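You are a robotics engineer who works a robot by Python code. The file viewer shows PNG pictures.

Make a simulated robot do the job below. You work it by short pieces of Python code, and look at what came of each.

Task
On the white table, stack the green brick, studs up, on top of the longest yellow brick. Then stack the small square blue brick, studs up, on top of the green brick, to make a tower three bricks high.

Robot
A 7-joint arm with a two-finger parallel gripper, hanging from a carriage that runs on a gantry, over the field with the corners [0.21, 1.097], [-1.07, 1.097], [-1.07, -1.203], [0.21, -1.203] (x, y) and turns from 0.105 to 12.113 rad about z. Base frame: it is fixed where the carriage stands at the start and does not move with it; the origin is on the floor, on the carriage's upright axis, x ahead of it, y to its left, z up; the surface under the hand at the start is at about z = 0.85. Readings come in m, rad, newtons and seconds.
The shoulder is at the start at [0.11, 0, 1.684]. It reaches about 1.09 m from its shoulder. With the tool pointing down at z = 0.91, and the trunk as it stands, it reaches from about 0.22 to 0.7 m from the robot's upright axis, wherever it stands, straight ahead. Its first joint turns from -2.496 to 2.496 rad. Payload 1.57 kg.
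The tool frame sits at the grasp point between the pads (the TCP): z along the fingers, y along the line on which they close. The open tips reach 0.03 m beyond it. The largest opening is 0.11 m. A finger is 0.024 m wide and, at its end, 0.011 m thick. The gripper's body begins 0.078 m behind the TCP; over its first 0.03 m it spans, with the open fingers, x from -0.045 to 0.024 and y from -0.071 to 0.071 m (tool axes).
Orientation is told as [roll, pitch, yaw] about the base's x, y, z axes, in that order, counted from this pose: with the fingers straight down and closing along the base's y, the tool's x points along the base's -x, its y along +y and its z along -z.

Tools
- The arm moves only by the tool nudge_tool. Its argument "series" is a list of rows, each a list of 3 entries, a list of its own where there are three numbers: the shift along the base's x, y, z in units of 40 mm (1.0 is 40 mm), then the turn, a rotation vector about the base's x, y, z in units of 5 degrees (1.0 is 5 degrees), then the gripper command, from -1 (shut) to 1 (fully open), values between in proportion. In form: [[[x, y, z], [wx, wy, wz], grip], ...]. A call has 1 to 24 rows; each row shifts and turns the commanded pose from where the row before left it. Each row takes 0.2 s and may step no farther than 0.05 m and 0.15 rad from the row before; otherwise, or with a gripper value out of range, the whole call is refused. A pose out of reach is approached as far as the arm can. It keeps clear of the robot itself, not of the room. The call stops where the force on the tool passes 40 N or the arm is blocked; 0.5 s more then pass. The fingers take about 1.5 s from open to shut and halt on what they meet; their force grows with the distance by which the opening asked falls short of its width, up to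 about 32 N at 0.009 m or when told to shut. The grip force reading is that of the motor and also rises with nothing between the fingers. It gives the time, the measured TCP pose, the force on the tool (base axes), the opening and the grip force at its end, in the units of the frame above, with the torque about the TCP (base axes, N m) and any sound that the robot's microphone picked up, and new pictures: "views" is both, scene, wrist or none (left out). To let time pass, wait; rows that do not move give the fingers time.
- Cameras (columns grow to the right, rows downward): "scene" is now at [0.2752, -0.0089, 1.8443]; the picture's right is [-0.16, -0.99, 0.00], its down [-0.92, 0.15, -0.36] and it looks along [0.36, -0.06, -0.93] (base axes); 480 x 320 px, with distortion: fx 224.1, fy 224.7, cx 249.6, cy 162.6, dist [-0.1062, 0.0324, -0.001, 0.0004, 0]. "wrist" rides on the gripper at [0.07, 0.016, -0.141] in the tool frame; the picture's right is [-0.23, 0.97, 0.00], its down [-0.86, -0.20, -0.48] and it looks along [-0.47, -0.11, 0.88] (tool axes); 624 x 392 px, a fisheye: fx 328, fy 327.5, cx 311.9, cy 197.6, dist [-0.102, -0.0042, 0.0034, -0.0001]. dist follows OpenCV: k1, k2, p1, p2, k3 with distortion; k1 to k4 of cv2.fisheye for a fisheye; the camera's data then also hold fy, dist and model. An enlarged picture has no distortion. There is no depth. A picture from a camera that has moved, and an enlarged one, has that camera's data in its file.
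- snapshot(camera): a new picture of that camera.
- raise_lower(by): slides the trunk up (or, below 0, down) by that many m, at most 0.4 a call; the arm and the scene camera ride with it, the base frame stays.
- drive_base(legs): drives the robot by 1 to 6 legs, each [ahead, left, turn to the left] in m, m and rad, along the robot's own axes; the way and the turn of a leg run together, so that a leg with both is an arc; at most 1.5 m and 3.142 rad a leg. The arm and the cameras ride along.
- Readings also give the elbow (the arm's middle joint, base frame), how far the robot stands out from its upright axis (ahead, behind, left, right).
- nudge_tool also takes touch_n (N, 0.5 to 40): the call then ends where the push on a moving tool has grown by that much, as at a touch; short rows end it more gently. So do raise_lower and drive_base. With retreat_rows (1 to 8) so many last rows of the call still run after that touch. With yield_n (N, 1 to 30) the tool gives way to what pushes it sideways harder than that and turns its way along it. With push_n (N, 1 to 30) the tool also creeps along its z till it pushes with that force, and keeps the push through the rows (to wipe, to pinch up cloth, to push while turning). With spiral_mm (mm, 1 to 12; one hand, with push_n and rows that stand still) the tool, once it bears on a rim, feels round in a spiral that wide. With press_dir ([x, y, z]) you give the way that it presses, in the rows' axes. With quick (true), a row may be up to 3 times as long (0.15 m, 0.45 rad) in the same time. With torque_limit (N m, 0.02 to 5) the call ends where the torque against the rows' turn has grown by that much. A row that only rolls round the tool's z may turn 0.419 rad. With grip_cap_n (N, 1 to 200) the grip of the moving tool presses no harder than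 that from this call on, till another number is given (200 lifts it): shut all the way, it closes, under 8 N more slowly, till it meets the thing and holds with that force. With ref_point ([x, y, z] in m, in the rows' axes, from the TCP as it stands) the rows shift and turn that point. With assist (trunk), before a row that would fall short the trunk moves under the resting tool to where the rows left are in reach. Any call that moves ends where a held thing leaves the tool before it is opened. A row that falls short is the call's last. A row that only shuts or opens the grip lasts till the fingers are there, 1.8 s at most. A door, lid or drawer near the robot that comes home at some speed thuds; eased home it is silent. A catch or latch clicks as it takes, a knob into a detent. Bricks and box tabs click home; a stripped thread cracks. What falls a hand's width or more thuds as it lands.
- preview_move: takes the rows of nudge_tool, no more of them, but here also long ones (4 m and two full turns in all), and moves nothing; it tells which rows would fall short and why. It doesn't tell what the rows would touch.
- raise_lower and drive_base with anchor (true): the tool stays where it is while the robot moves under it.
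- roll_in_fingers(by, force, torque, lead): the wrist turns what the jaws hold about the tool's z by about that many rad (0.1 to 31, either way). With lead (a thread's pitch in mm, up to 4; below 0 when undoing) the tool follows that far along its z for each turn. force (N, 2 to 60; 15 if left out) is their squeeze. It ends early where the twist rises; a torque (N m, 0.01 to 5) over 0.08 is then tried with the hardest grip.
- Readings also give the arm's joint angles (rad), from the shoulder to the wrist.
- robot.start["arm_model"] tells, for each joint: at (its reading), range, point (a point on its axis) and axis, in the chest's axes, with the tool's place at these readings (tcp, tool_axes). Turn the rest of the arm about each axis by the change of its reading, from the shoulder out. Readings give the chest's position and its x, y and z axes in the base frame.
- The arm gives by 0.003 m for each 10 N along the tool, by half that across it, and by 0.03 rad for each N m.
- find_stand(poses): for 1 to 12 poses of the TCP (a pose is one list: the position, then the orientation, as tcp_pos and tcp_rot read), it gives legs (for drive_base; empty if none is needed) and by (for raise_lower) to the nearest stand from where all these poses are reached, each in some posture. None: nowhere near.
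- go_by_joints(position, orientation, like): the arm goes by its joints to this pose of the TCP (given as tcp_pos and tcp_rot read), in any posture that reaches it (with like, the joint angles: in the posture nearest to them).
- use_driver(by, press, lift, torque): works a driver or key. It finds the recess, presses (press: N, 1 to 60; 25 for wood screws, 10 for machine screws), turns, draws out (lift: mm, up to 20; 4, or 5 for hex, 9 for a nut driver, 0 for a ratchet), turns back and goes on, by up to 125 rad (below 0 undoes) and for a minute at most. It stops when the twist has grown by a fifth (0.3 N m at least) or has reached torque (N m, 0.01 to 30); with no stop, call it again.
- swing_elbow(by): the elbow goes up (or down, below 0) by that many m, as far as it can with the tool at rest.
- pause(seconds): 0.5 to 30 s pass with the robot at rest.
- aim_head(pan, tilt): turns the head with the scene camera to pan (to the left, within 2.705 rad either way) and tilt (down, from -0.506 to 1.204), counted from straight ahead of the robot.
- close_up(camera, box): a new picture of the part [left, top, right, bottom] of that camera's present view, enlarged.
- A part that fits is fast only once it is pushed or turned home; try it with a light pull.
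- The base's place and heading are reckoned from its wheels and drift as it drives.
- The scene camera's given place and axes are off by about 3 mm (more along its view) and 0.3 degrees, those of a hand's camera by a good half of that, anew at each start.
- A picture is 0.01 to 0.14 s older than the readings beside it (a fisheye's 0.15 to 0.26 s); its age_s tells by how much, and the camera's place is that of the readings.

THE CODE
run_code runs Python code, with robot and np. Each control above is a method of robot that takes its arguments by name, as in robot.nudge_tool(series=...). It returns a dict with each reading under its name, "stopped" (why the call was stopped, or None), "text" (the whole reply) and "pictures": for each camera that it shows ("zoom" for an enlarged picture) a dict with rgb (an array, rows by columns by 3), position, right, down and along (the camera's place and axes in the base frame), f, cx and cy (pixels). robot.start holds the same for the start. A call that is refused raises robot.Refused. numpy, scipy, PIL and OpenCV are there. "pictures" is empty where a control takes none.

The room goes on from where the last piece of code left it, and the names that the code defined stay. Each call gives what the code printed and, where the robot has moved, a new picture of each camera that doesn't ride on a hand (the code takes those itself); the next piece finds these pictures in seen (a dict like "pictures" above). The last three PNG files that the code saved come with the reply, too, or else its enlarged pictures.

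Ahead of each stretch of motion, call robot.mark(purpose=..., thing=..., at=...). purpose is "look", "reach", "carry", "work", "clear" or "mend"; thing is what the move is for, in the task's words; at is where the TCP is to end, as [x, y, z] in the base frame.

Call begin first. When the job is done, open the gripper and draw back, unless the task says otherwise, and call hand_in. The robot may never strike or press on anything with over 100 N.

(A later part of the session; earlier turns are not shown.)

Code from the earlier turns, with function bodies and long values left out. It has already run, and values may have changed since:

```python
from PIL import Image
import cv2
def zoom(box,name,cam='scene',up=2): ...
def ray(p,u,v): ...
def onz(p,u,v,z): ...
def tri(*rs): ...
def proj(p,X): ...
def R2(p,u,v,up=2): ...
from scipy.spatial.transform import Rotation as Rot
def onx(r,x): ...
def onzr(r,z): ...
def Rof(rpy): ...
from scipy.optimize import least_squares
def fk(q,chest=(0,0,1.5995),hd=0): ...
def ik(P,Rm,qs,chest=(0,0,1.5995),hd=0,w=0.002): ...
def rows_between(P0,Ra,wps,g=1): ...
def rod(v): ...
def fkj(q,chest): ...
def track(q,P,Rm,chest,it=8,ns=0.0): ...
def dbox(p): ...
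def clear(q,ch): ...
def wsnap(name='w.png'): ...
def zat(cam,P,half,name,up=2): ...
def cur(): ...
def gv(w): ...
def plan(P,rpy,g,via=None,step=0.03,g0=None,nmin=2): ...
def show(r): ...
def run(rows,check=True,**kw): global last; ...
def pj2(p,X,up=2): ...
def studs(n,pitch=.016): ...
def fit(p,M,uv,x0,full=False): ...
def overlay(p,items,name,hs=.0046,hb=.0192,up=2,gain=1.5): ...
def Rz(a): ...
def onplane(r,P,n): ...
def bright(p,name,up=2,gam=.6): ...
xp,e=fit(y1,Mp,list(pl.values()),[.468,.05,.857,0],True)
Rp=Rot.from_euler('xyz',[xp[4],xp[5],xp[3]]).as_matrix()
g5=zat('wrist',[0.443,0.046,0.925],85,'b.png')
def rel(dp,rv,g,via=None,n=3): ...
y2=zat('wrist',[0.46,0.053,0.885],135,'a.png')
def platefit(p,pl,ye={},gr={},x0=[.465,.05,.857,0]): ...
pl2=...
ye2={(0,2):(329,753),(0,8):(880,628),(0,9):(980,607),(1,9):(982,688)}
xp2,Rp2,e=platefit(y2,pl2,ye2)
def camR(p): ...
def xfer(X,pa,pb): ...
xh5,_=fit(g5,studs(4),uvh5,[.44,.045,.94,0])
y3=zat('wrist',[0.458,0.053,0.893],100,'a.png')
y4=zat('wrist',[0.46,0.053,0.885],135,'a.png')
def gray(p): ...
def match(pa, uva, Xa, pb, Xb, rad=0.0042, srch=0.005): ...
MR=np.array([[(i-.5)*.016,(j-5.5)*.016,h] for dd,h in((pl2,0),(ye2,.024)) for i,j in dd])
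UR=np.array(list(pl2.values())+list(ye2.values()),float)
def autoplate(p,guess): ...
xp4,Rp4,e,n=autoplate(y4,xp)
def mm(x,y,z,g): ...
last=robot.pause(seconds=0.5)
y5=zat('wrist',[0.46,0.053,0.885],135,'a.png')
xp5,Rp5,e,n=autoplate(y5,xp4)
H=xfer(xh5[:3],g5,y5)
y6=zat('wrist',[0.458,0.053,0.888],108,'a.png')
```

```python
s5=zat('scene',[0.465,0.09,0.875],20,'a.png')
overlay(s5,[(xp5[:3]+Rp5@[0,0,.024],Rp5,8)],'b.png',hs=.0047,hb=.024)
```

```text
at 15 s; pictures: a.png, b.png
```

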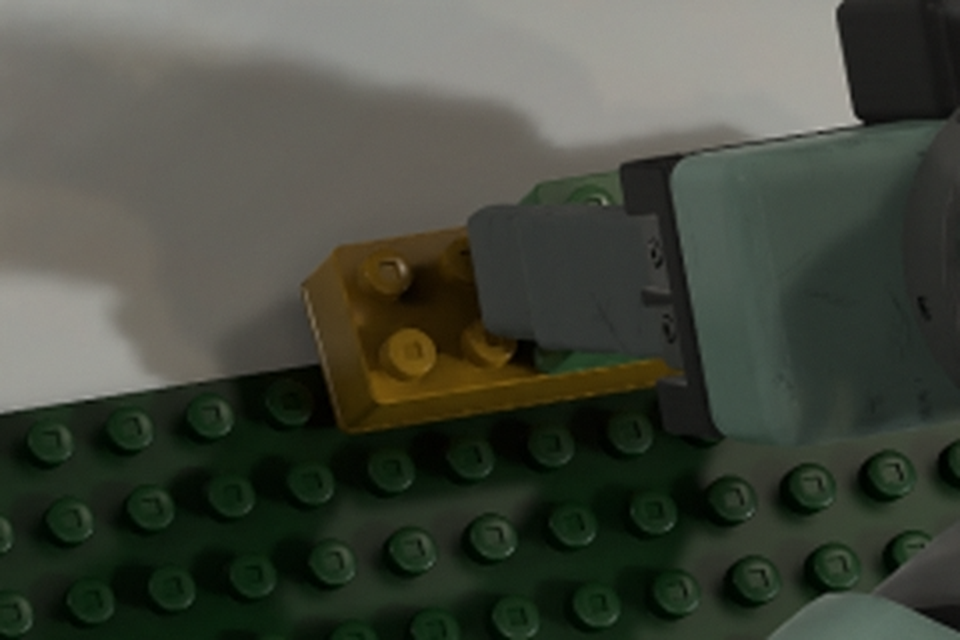

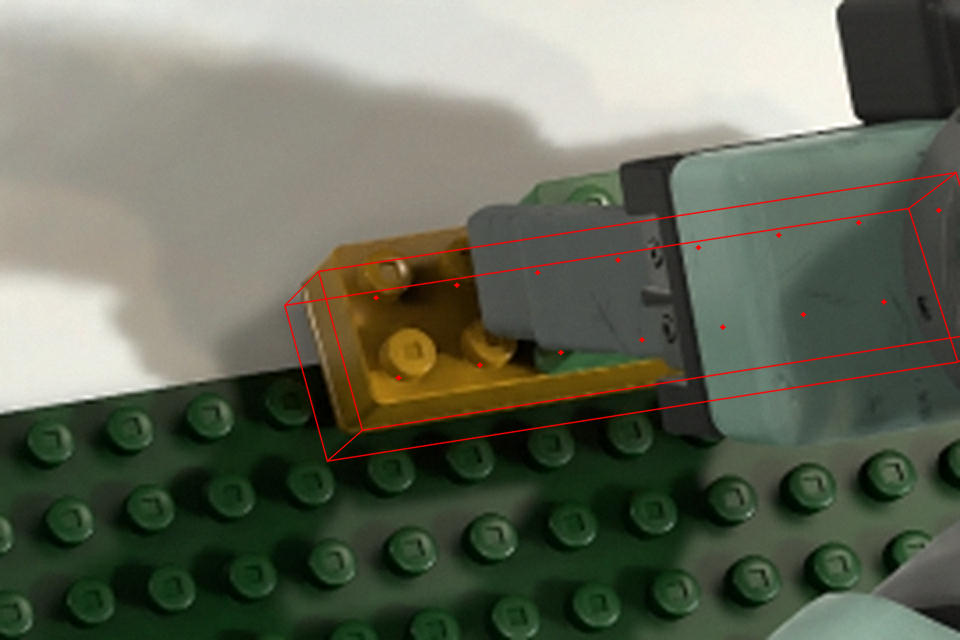

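```python
ye6={(0,2):(169,772),(0,3):(299,743),(0,8):(987,591),(0,9):(1130,559),(1,9):(1129,675)}
My=np.array([[(i-.5)*.016,(j-5.5)*.016,0] for i,j in ye6])
xy,e=fit(y6,My,list(ye6.values()),[.465,.05,.885,0]);print(xy,e,Rp5.T@(xy[:3]-xp5[:3]))
print(fit(y6,My,list(ye6.values()),[.465,.05,.885,0],True))
uv=[(428,860),(574,829),(725,798),(879,766),(472,961),(610,933),(752,904),(896,875)]
x_,e=fit(y6,studs(4),uv,[.465,.05,.91,0]);print(x_,e,Rp5.T@(x_[:3]-xp5[:3]))
print(last['text'])
```

```text
[ 0.4637  0.0538  0.8864 -0.0016] 0.7169058409601243 [-0.0002 -0.      0.0293]
(array([ 0.4637,  0.054 ,  0.8864, -0.0103, -0.0123,  0.0053]), np.float64(0.3373512486779743))
[ 0.4652  0.0537  0.91   -0.0019] 0.8710614033842838 [ 0.0012 -0.0001  0.0529]
clock: 14.2
tcp_pos: [0.4588, 0.0521, 0.9217]
tcp_rot: [0.0, -0.295, 0.004]
force: [-0.3, 0.4, 1.3]
mean force: [-0.24, 0.34, 0.31]
ft_torque: [-0.03, -0.01, -0.02]
grip_width: 0.0628
grip_force: 31.4
joint angles: [-1.244, -0.117, 0.527, -0.154, -0.705, 0.419, 1.984]
elbow: [0.2739, 0.2274, 1.2552]
trunk travel left (down, up): [-0.533, 0.062]
robot x, y, heading: [-0.0216, 0.4583, -0.001]
stands out: [0.499, 0.14, 0.1, 0.474]
chest position: [-0.02, 0.4599, 1.5958]
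chest axes: [[1.0, 0.0031, 0.0001], [-0.0031, 1.0, 0.0], [-0.0001, 0.0, 1.0]]
head pan, tilt: [-0.159, 1.201]
at 15 s; pictures: none, as the robot has not moved
```

```python
robot.mark(purpose='work',thing='green brick on the longest yellow brick',at=[0.459,0.052,0.916])
run([mm(0,0,-1.5,-1)]*7,check=False,touch_n=30)
last=robot.pause(seconds=0.5);show(last)
y7=zat('wrist',[0.46,0.053,0.885],135,'a.png');bright(y7,'a.png')
xp7,Rp7,e,n=autoplate(y7,xp5);print(xp7,e,n)
H=xfer(xh5[:3],g5,y7);print(H,Rp7.T@(H-xp7[:3]))
overlay(y7,[(xp7[:3]+Rp7@[0,0,.024],Rp7,8),(xp7[:3]+Rp7@[0,0,.048],Rp7,4)],'b.png',hs=.0047,hb=.024)
```

```text
clock: 16.2
tcp_pos: [0.4594, 0.0523, 0.9179]
tcp_rot: [0.002, -0.295, 0.004]
force: [0.7, -1.2, 0.4]
ft_torque: [-0.03, 0.09, 0.11]
grip_width: 0.0628
grip_force: 31.3
joint angles: [-1.241, -0.12, 0.522, -0.147, -0.695, 0.415, 1.993]
joints allow a turn about the tool's z of: [1.047, -5.411]
robot x, y, heading: [-0.0216, 0.4583, -0.001]
stops so far: 1, the hardest at 52 N
stopped in row 6: the force on the tool passed its limit at 52 N (the readings are from after the stop); the commanded pose is now the measured one
clock: 17.7
tcp_pos: [0.4582, 0.0519, 0.9196]
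tcp_rot: [0.001, -0.304, -0.001]
force: [1.7, -0.8, -1.9]
mean force: [-1.51, 1.68, 9.56]
ft_torque: [0.04, 0.12, 0.09]
grip_width: 0.0628
grip_force: 31.5
joint angles: [-1.236, -0.117, 0.525, -0.152, -0.696, 0.417, 1.979]
robot x, y, heading: [-0.0216, 0.4583, -0.001]
stops so far: 2, the hardest at 62 N
stopped: the force on the tool passed its limit at 62 N (the readings are from after the stop); the commanded pose is now the measured one
[ 0.463   0.0518  0.8558 -0.0004  0.0019  0.007 ] 0.6874016968095313 20
[0.464  0.0521 0.9084] [0.0007 0.0004 0.0526]
at 18 s; hardest force stop 62 N; pictures: scene, a.png, b.png
```

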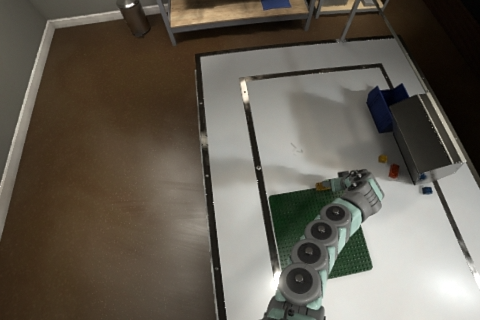

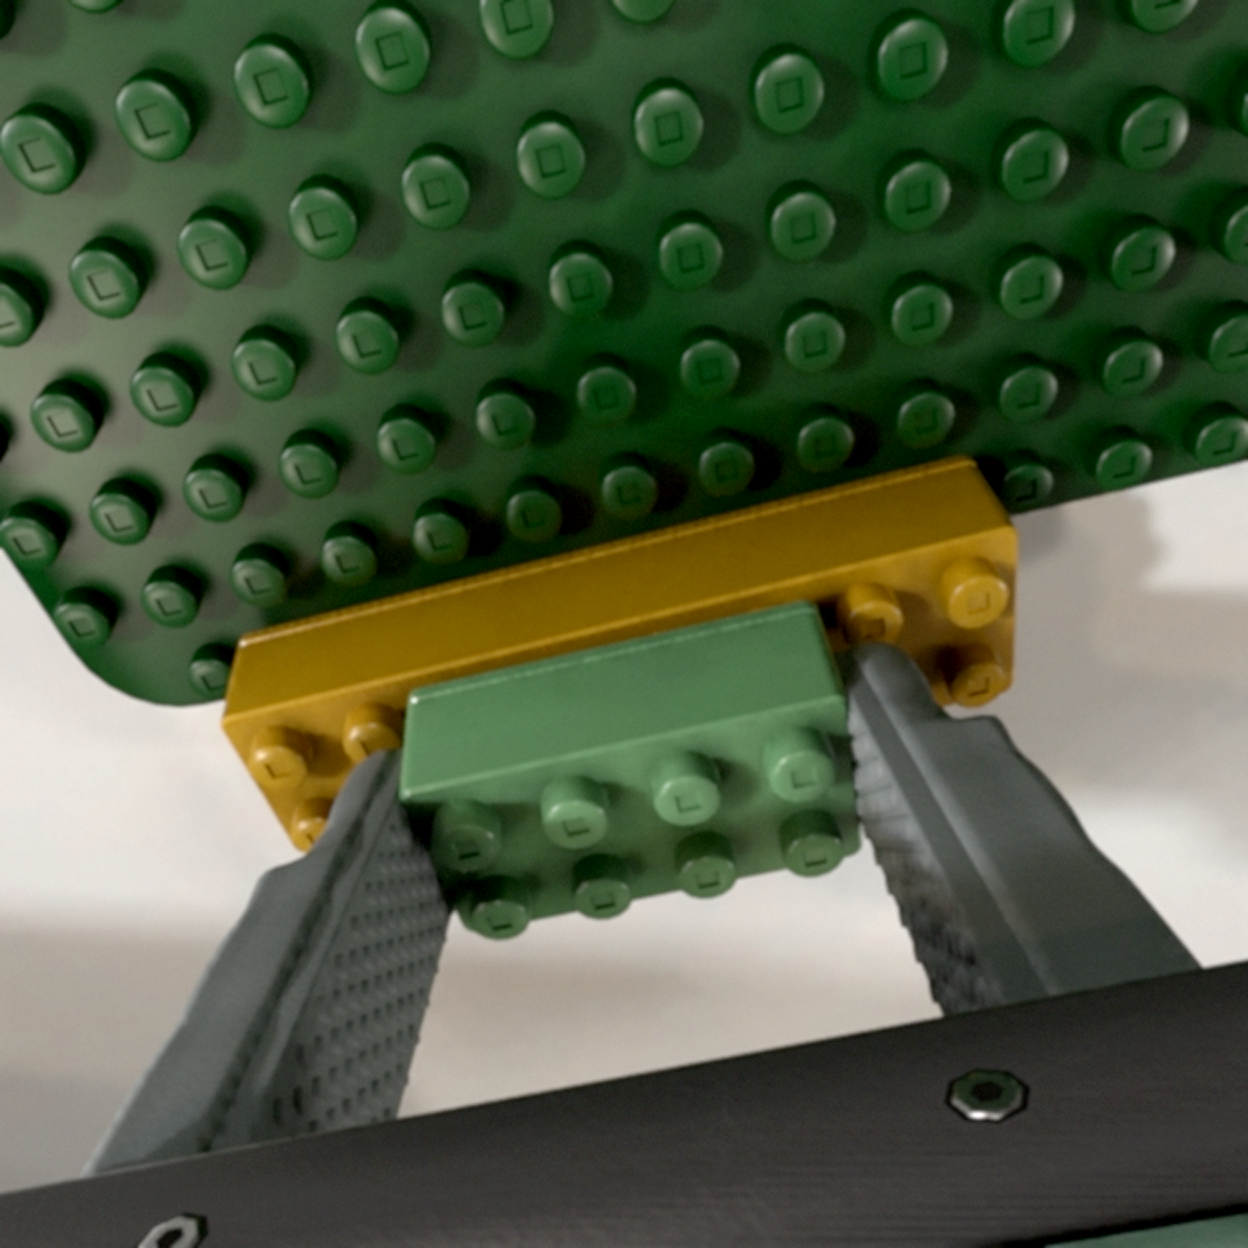

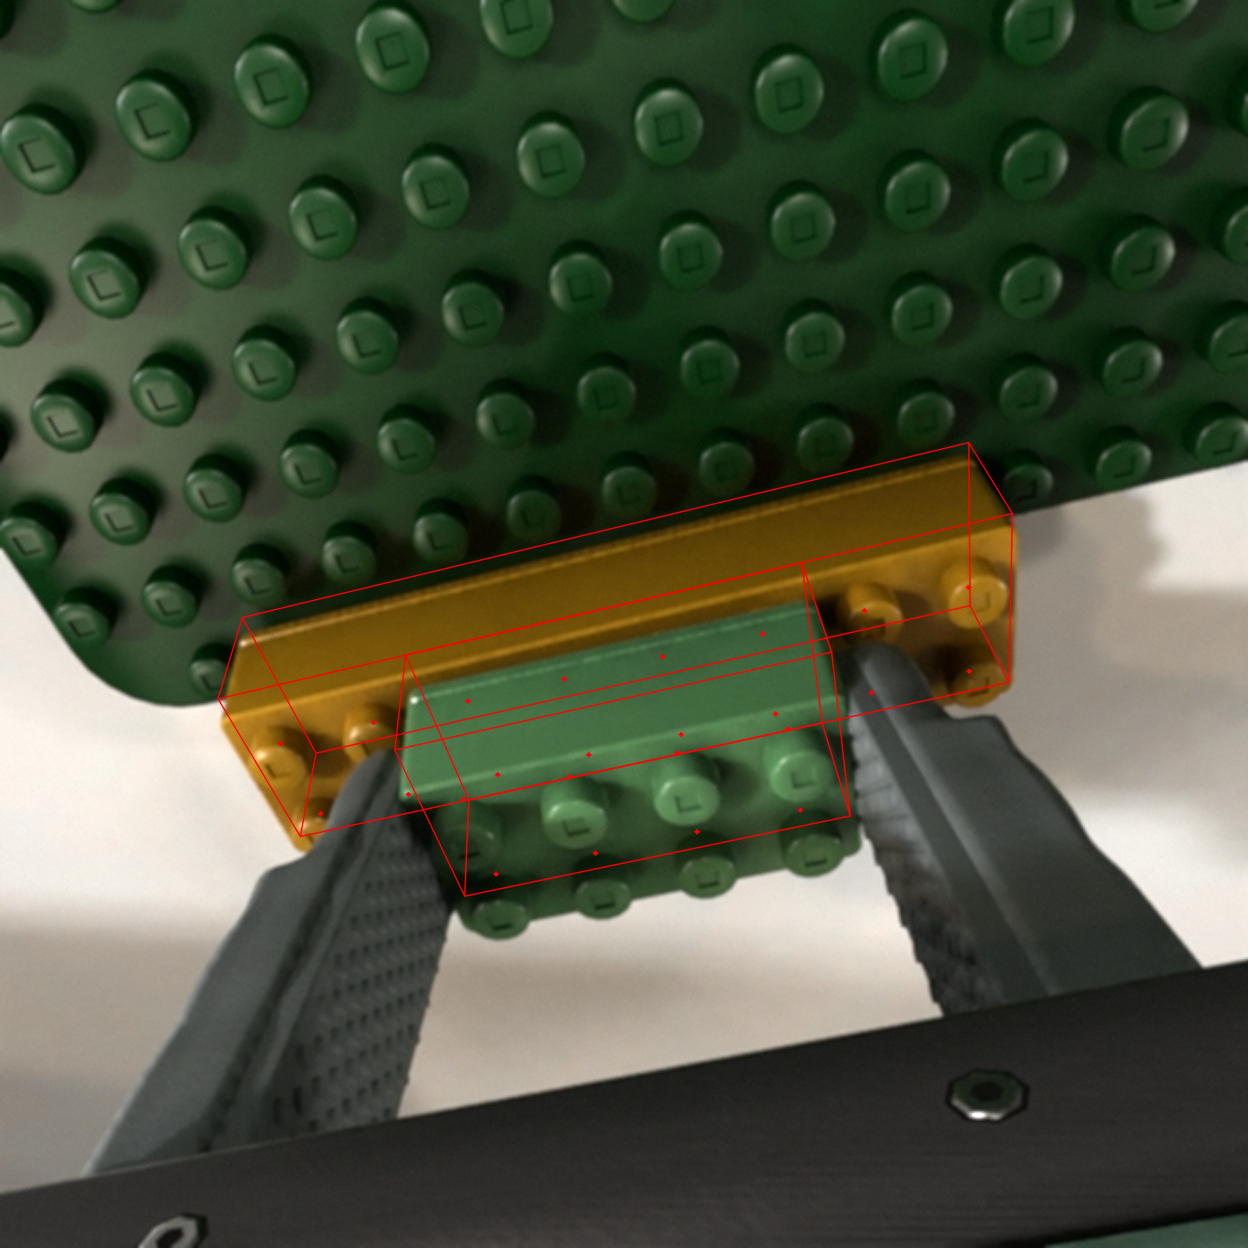

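```python
y8=zat('wrist',[0.458,0.053,0.888],108,'a.png');bright(y8,'a.png')
xp8,Rp8,e,n=autoplate(y8,xp7);print(xp8,e,n)
y9=zat('wrist',[0.452,0.005,0.875],48,'b.png');bright(y9,'b.png',gam=.5)
y10=zat('wrist',[0.452,0.10,0.875],48,'c.png');bright(y10,'c.png',gam=.5)
```

```text
[ 0.462   0.0518  0.8624 -0.0001  0.0042 -0.2608] 0.5037476914000117 9
at 18 s; pictures: a.png, b.png, c.png
```

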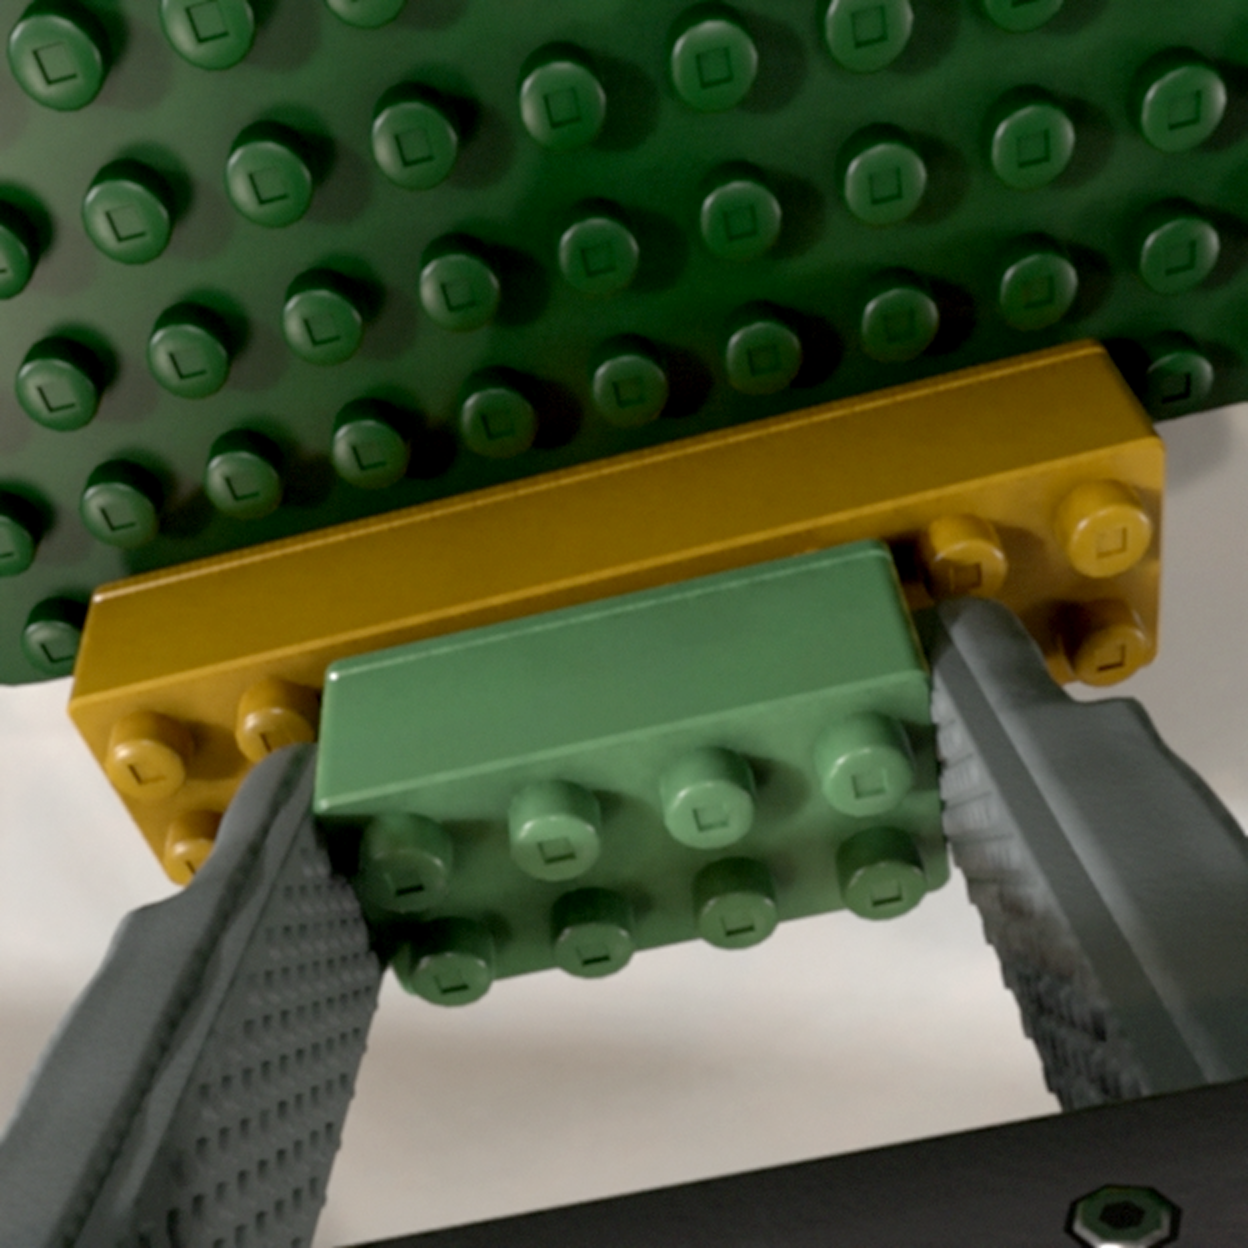

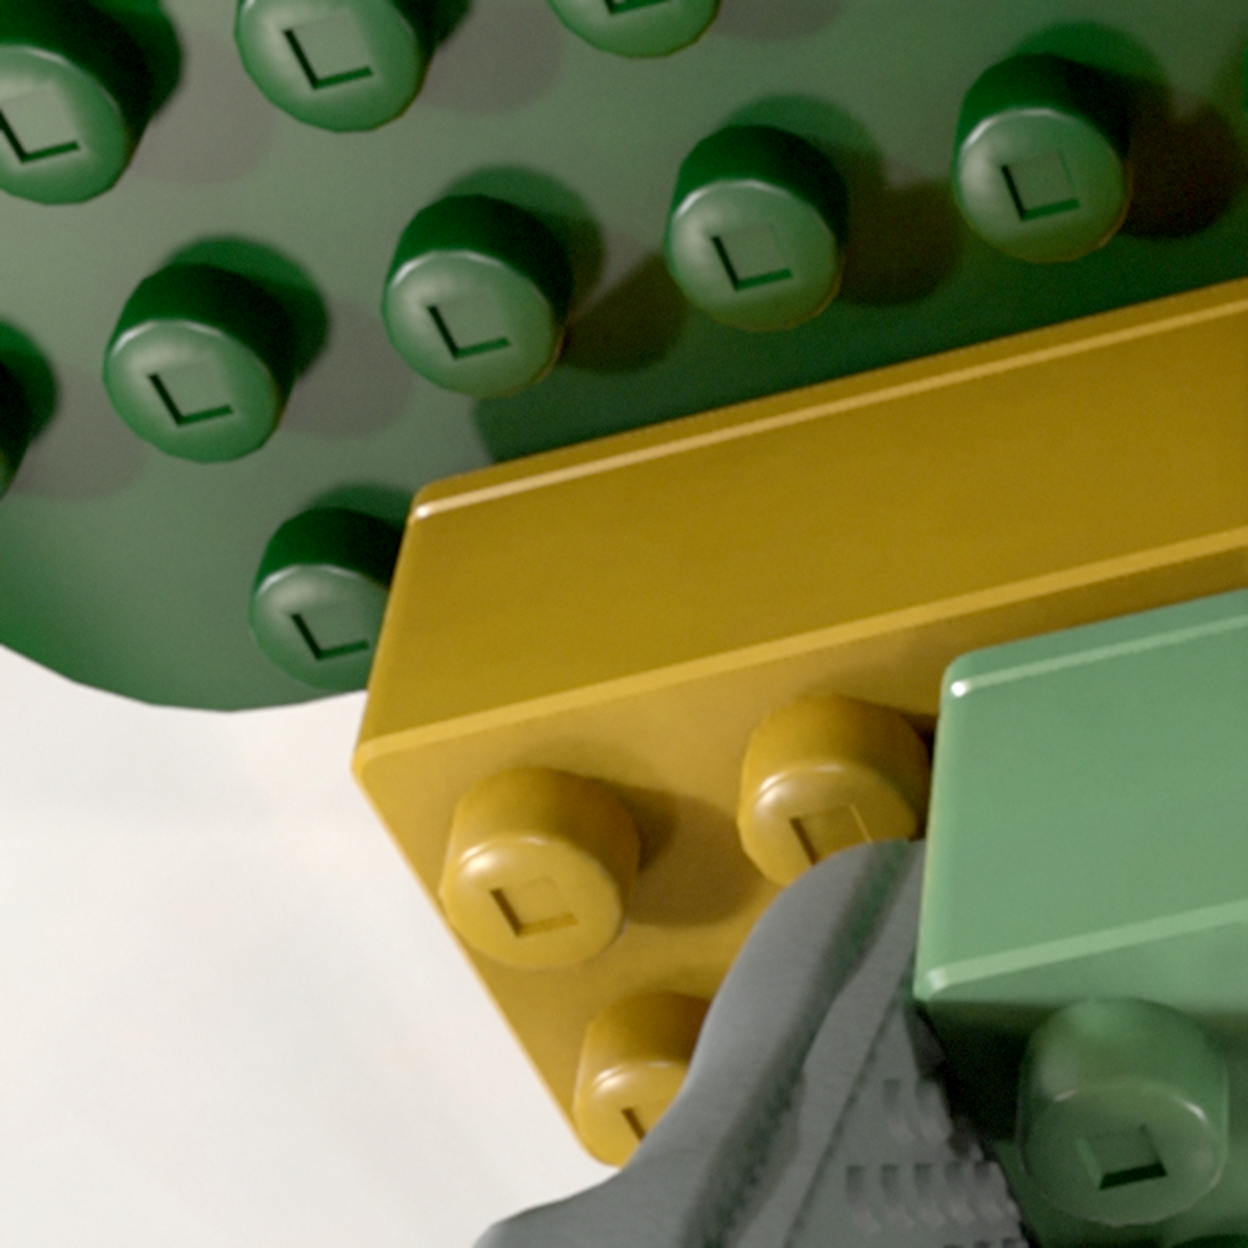

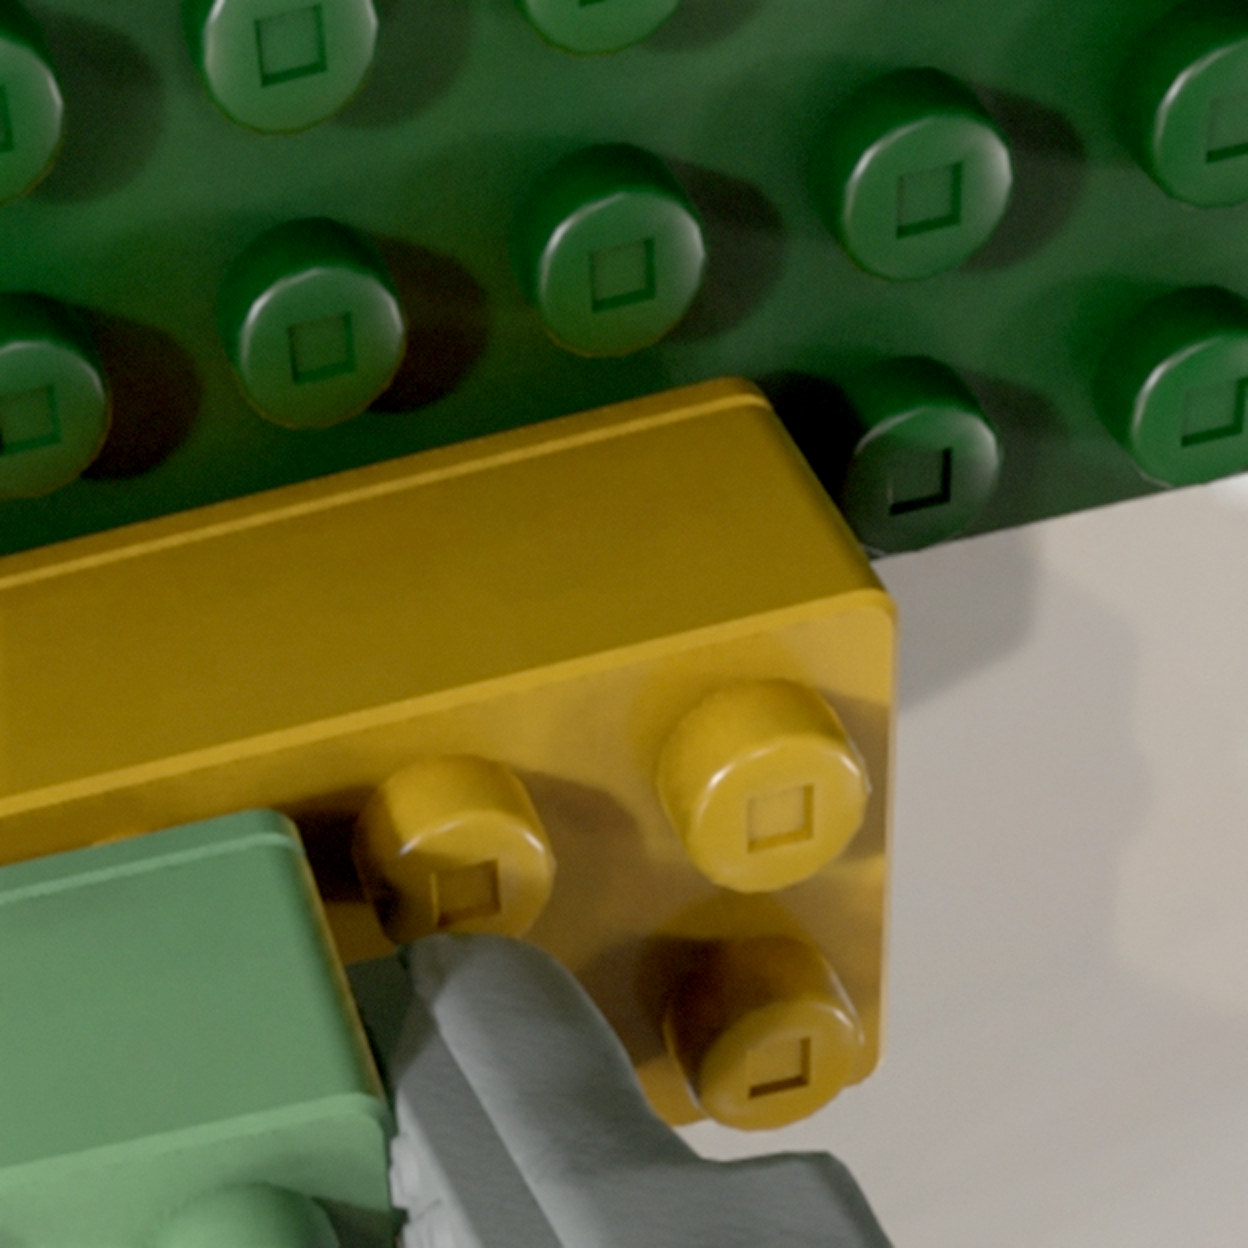

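```python
def mfit(obs,x0,jc=5.5,full=True):
    def f(x):
        Rm=Rot.from_euler('xyz',[x[4],x[5],x[3]] if full else [0,0,x[3]]).as_matrix()
        return np.concatenate([(pj2(p,x[:3]+np.array([[(i-.5)*.016,(j-jc)*.016,0] for i,j in dd])@Rm.T)-np.array(list(dd.values()))).ravel() for p,dd in obs])
    s=least_squares(f,list(x0)+([0,0] if full else []),x_scale=.01);return s.x,round(float(np.sqrt(np.mean(s.fun**2))),2)
op=[(y9,{(-1,1):(191,393),(-1,2):(469,325),(-1,3):(752,256),(-1,4):(1041,185),(0,1):(330,630),(-2,2):(329,52)}),(y10,{(-1,8):(321,348),(-1,9):(622,275),(-1,10):(929,200),(0,10):(920,483),(-2,8):(290,45)})]
oy=[(y9,{(0,2):(535,904)}),(y10,{(0,8):(468,893),(0,9):(781,818),(1,9):(779,1066)})]
og=[(y8,dict(zip([(i,j) for i in range(2) for j in range(4,8)],[(405,881),(557,850),(712,818),(870,786),(452,978),(594,951),(739,922),(887,893)])))]
for o in (op,oy,og):
    print(mfit(o,[.465,.05,.88,0]),mfit(o,[.465,.05,.88,0],full=False))
P,Rm=cur();print('finger low corner',P+Rm@[.012,0,.03])
s6=zat('scene',[0.465,0.09,0.875],20,'a.png');bright(s6,'a.png')
```

```text
(array([ 0.463 ,  0.0517,  0.8567, -0.0014,  0.001 ,  0.0005]), 0.45) (array([ 0.463 ,  0.0517,  0.8567, -0.0018]), 0.48)
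(array([ 0.4636,  0.0523,  0.8849, -0.0038, -0.0193,  0.0285]), 0.32) (array([0.4634, 0.0521, 0.8852, 0.011 ]), 3.23)
(array([0.4642, 0.0522, 0.9136, 0.0045, 0.0181, 0.0451]), 0.31) (array([ 0.4648,  0.0522,  0.9129, -0.0079]), 1.89)
finger low corner [0.4557 0.0519 0.8874]
at 18 s; pictures: a.png
```

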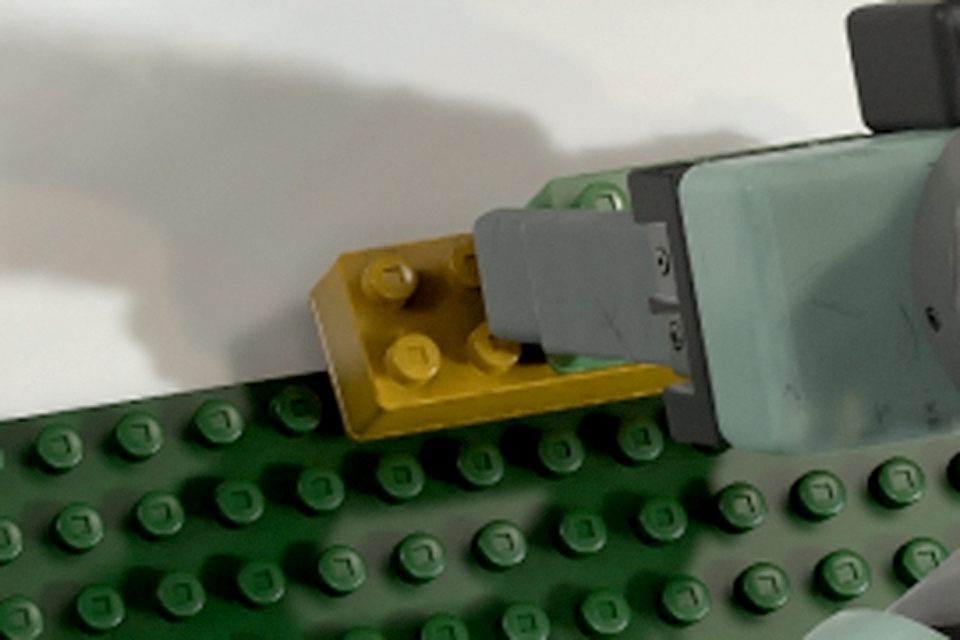

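```python
last=robot.pause(seconds=0.6);print(last['text'])
y11=zat('wrist',[0.458,0.053,0.888],108,'a.png');bright(y11,'a.png')
def retrack(obs,xa,p,guess,jc=5.5,full=True):
    out={}
    for pa,dd in obs:
        M=np.array([[(i-.5)*.016,(j-jc)*.016,0] for i,j in dd])
        uv,sc=match(pa,list(dd.values()),xa[:3]+M,p,np.array(guess[:3])+M,srch=.006)
        for k,u,s in zip(dd,uv,sc):
            if s>.55 and u.min()>25 and u.max()<1223: out[k]=u
    return mfit([(p,out)],list(guess[:3])+[0],jc,full),len(out)
XP=mfit(op,[.465,.05,.88,0])[0];XY=mfit(oy,[.465,.05,.88,0])[0];XG=mfit(og,[.465,.05,.88,0])[0]
for p_ in (y8,y11):
  for o,x in((op,XP),(oy,XY),(og,XG)): print(retrack(o,x,p_,x))
```

```text
clock: 18.4
tcp_pos: [0.4584, 0.0519, 0.9195]
tcp_rot: [0.001, -0.303, 0.001]
force: [0.0, 0.0, -0.2]
mean force: [0.46, -0.23, 0.55]
ft_torque: [-0.02, -0.01, -0.02]
grip_width: 0.0628
grip_force: 31.5
joint angles: [-1.237, -0.117, 0.525, -0.152, -0.696, 0.417, 1.983]
elbow: [0.271, 0.2248, 1.2561]
trunk travel left (down, up): [-0.533, 0.062]
robot x, y, heading: [-0.0216, 0.4583, -0.001]
stands out: [0.498, 0.14, 0.1, 0.475]
chest position: [-0.0201, 0.4598, 1.5958]
chest axes: [[1.0, 0.0031, 0.0], [-0.0031, 1.0, -0.0001], [0.0, 0.0001, 1.0]]
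head pan, tilt: [-0.159, 1.201]
stops so far: 2, the hardest at 62 N
((array([ 0.4629,  0.0517,  0.8566, -0.0018, -0.0003,  0.0007]), 0.35), 10)
((array([ 0.4635,  0.0523,  0.8848, -0.001 , -0.0158,  0.0386]), 0.11), 4)
((array([0.4643, 0.0523, 0.9135, 0.0026, 0.0161, 0.0452]), 0.36), 8)
((array([ 0.4626,  0.0516,  0.8567, -0.0015,  0.0015, -0.0022]), 0.24), 10)
((array([ 0.4638,  0.0524,  0.8847, -0.004 , -0.0208,  0.0509]), 0.41), 4)
((array([0.4642, 0.0523, 0.9137, 0.0053, 0.0188, 0.0461]), 0.44), 8)
at 18 s; pictures: scene, a.png
```

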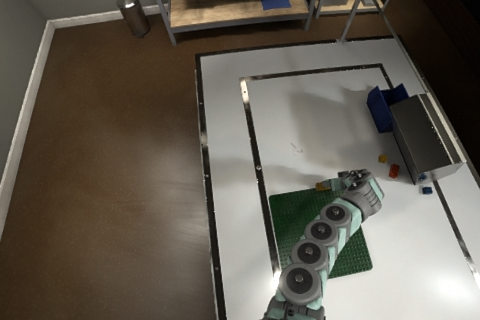

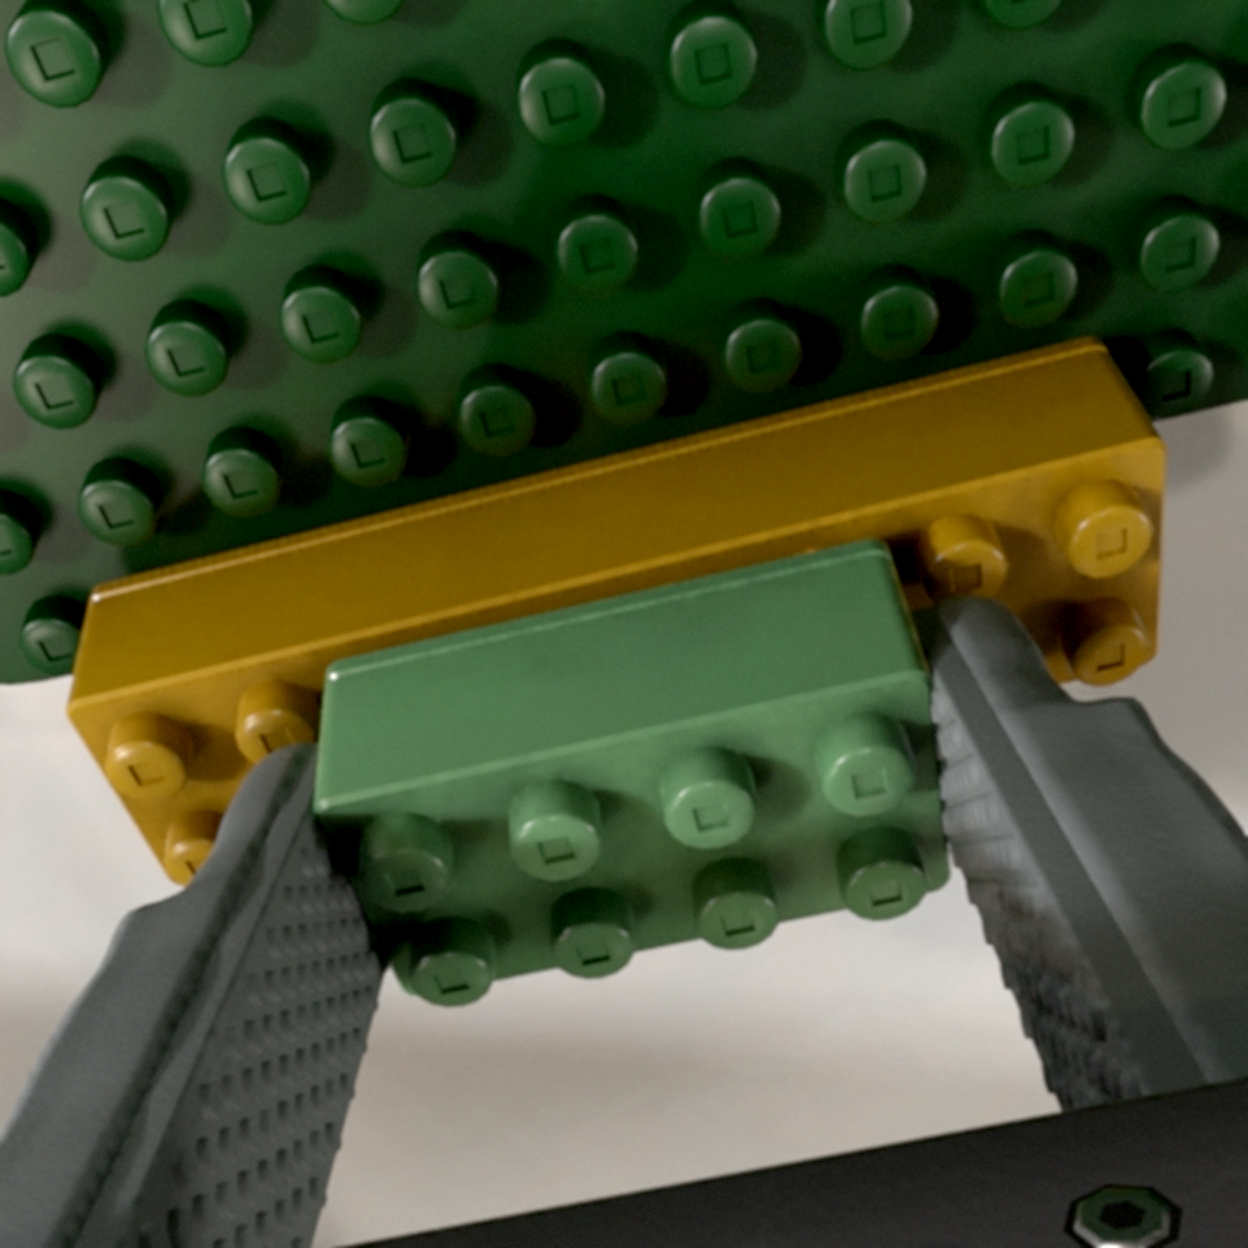

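```python
def side(p,uvs,X,Rm):
    for uv in uvs: print('  ',uv,(Rm.T@(onplane(R2(p,*uv),X+Rm@[-.0159,0,0],Rm[:,0])-X)*1000).round(1))
RY=Rot.from_euler('xyz',[XY[4],0,XY[3]]).as_matrix()
print('now');side(y9,[(700,413),(700,678)],XY[:3],RY);side(y10,[(400,455),(400,700)],XY[:3],RY)
print('green now');side(y9,[(1100,621),(1100,942)],XG[:3],Rot.from_euler('xyz',[XG[4],XG[5],XG[3]]).as_matrix())
print('before');side(y3,[(600,412),(600,519)],xp2[:3]+[0,0,.024],Rp2)
side(g5,[(700,262),(1100,288)],xp[:3]+[0,0,.024],Rp)
def crop(p,box,k):
    a=(p['rgb']/255.)**.55;a=(np.clip((a-.1)*1.4,0,1)*255).astype(np.uint8)
    return cv2.resize(a[box[1]//2:box[3]//2,box[0]//2:box[2]//2],None,fx=k,fy=k,interpolation=cv2.INTER_CUBIC)
Image.fromarray(np.vstack([np.hstack([crop(y3,(0,440,400,860),3),crop(y6,(20,500,420,920),3)]),np.hstack([crop(y3,(848,230,1248,650),3),crop(y6,(820,300,1220,720),3)])])).save('a.png')
```

```text
now
   (700, 413) [-15.9 -46.8 -29.9]
   (700, 678) [-15.9 -44.2  -4.1]
   (400, 455) [-15.9  44.1 -30.4]
   (400, 700) [-15.9  38.6  -6.2]
green now
   (1100, 621) [-15.9 -23.4 -28.6]
   (1100, 942) [-15.9 -22.6  -5.4]
before
   (600, 412) [-15.9  -2.4 -27.3]
   (600, 519) [-15.9  -3.4  -4.2]
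   (700, 262) [-15.9   4.7 -27.7]
   (1100, 288) [-15.9  43.   -5.3]
at 18 s; pictures: a.png
```

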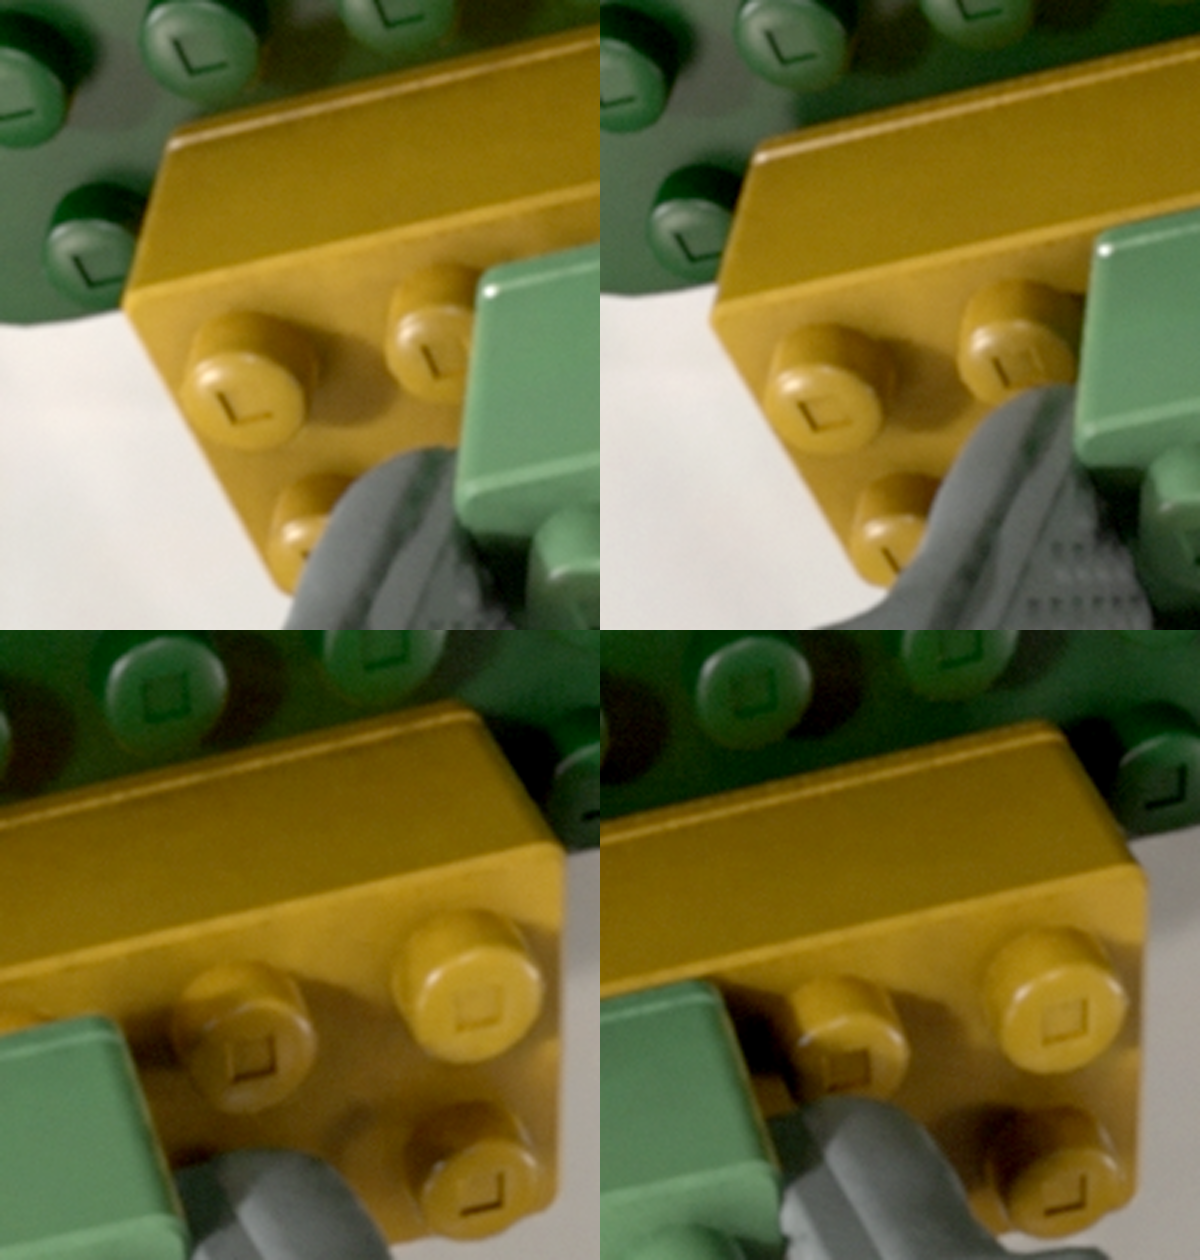

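```python
robot.mark(purpose='mend',thing='green brick',at=[0.458,0.052,0.95])
run([mm(0,0,1,-1),mm(0,0,2,-1),mm(0,0,3,-1),mm(0,0,6,-1),mm(0,0,9,-1),mm(0,0,6,-1),mm(0,0,1,-1),mm(0,0,0,-1)],check=False)
y12=zat('wrist',[0.46,0.053,0.89],110,'a.png');bright(y12,'a.png')
for o,x in((op,XP),(oy,XY)):
    try: print(retrack(o,x,y12,x))
    except Exception as ex: print(ex)
s7=zat('scene',[0.465,0.07,0.875],24,'b.png');bright(s7,'b.png')
```

```text
clock: 20.5
tcp_pos: [0.4587, 0.0511, 0.9485]
tcp_rot: [0.001, -0.303, 0.001]
force: [0.3, -0.3, 0.1]
ft_torque: [0.02, 0.0, -0.02]
grip_width: 0.0628
grip_force: 30.6
joint angles: [-1.344, -0.101, 0.532, -0.216, -0.703, 0.464, 1.913]
joints allow a turn about the tool's z of: [1.047, -4.887]
robot x, y, heading: [-0.0216, 0.4583, -0.001]
stops so far: 2, the hardest at 62 N
((array([0.4613, 0.0527, 0.8575, 0.0001, 0.0008, 0.0008]), 0.41), 9)
((array([ 0.4669,  0.0533,  0.8865,  0.0002, -0.0001,  0.    ]), 0.0), 1)
at 21 s; pictures: scene, a.png, b.png
```

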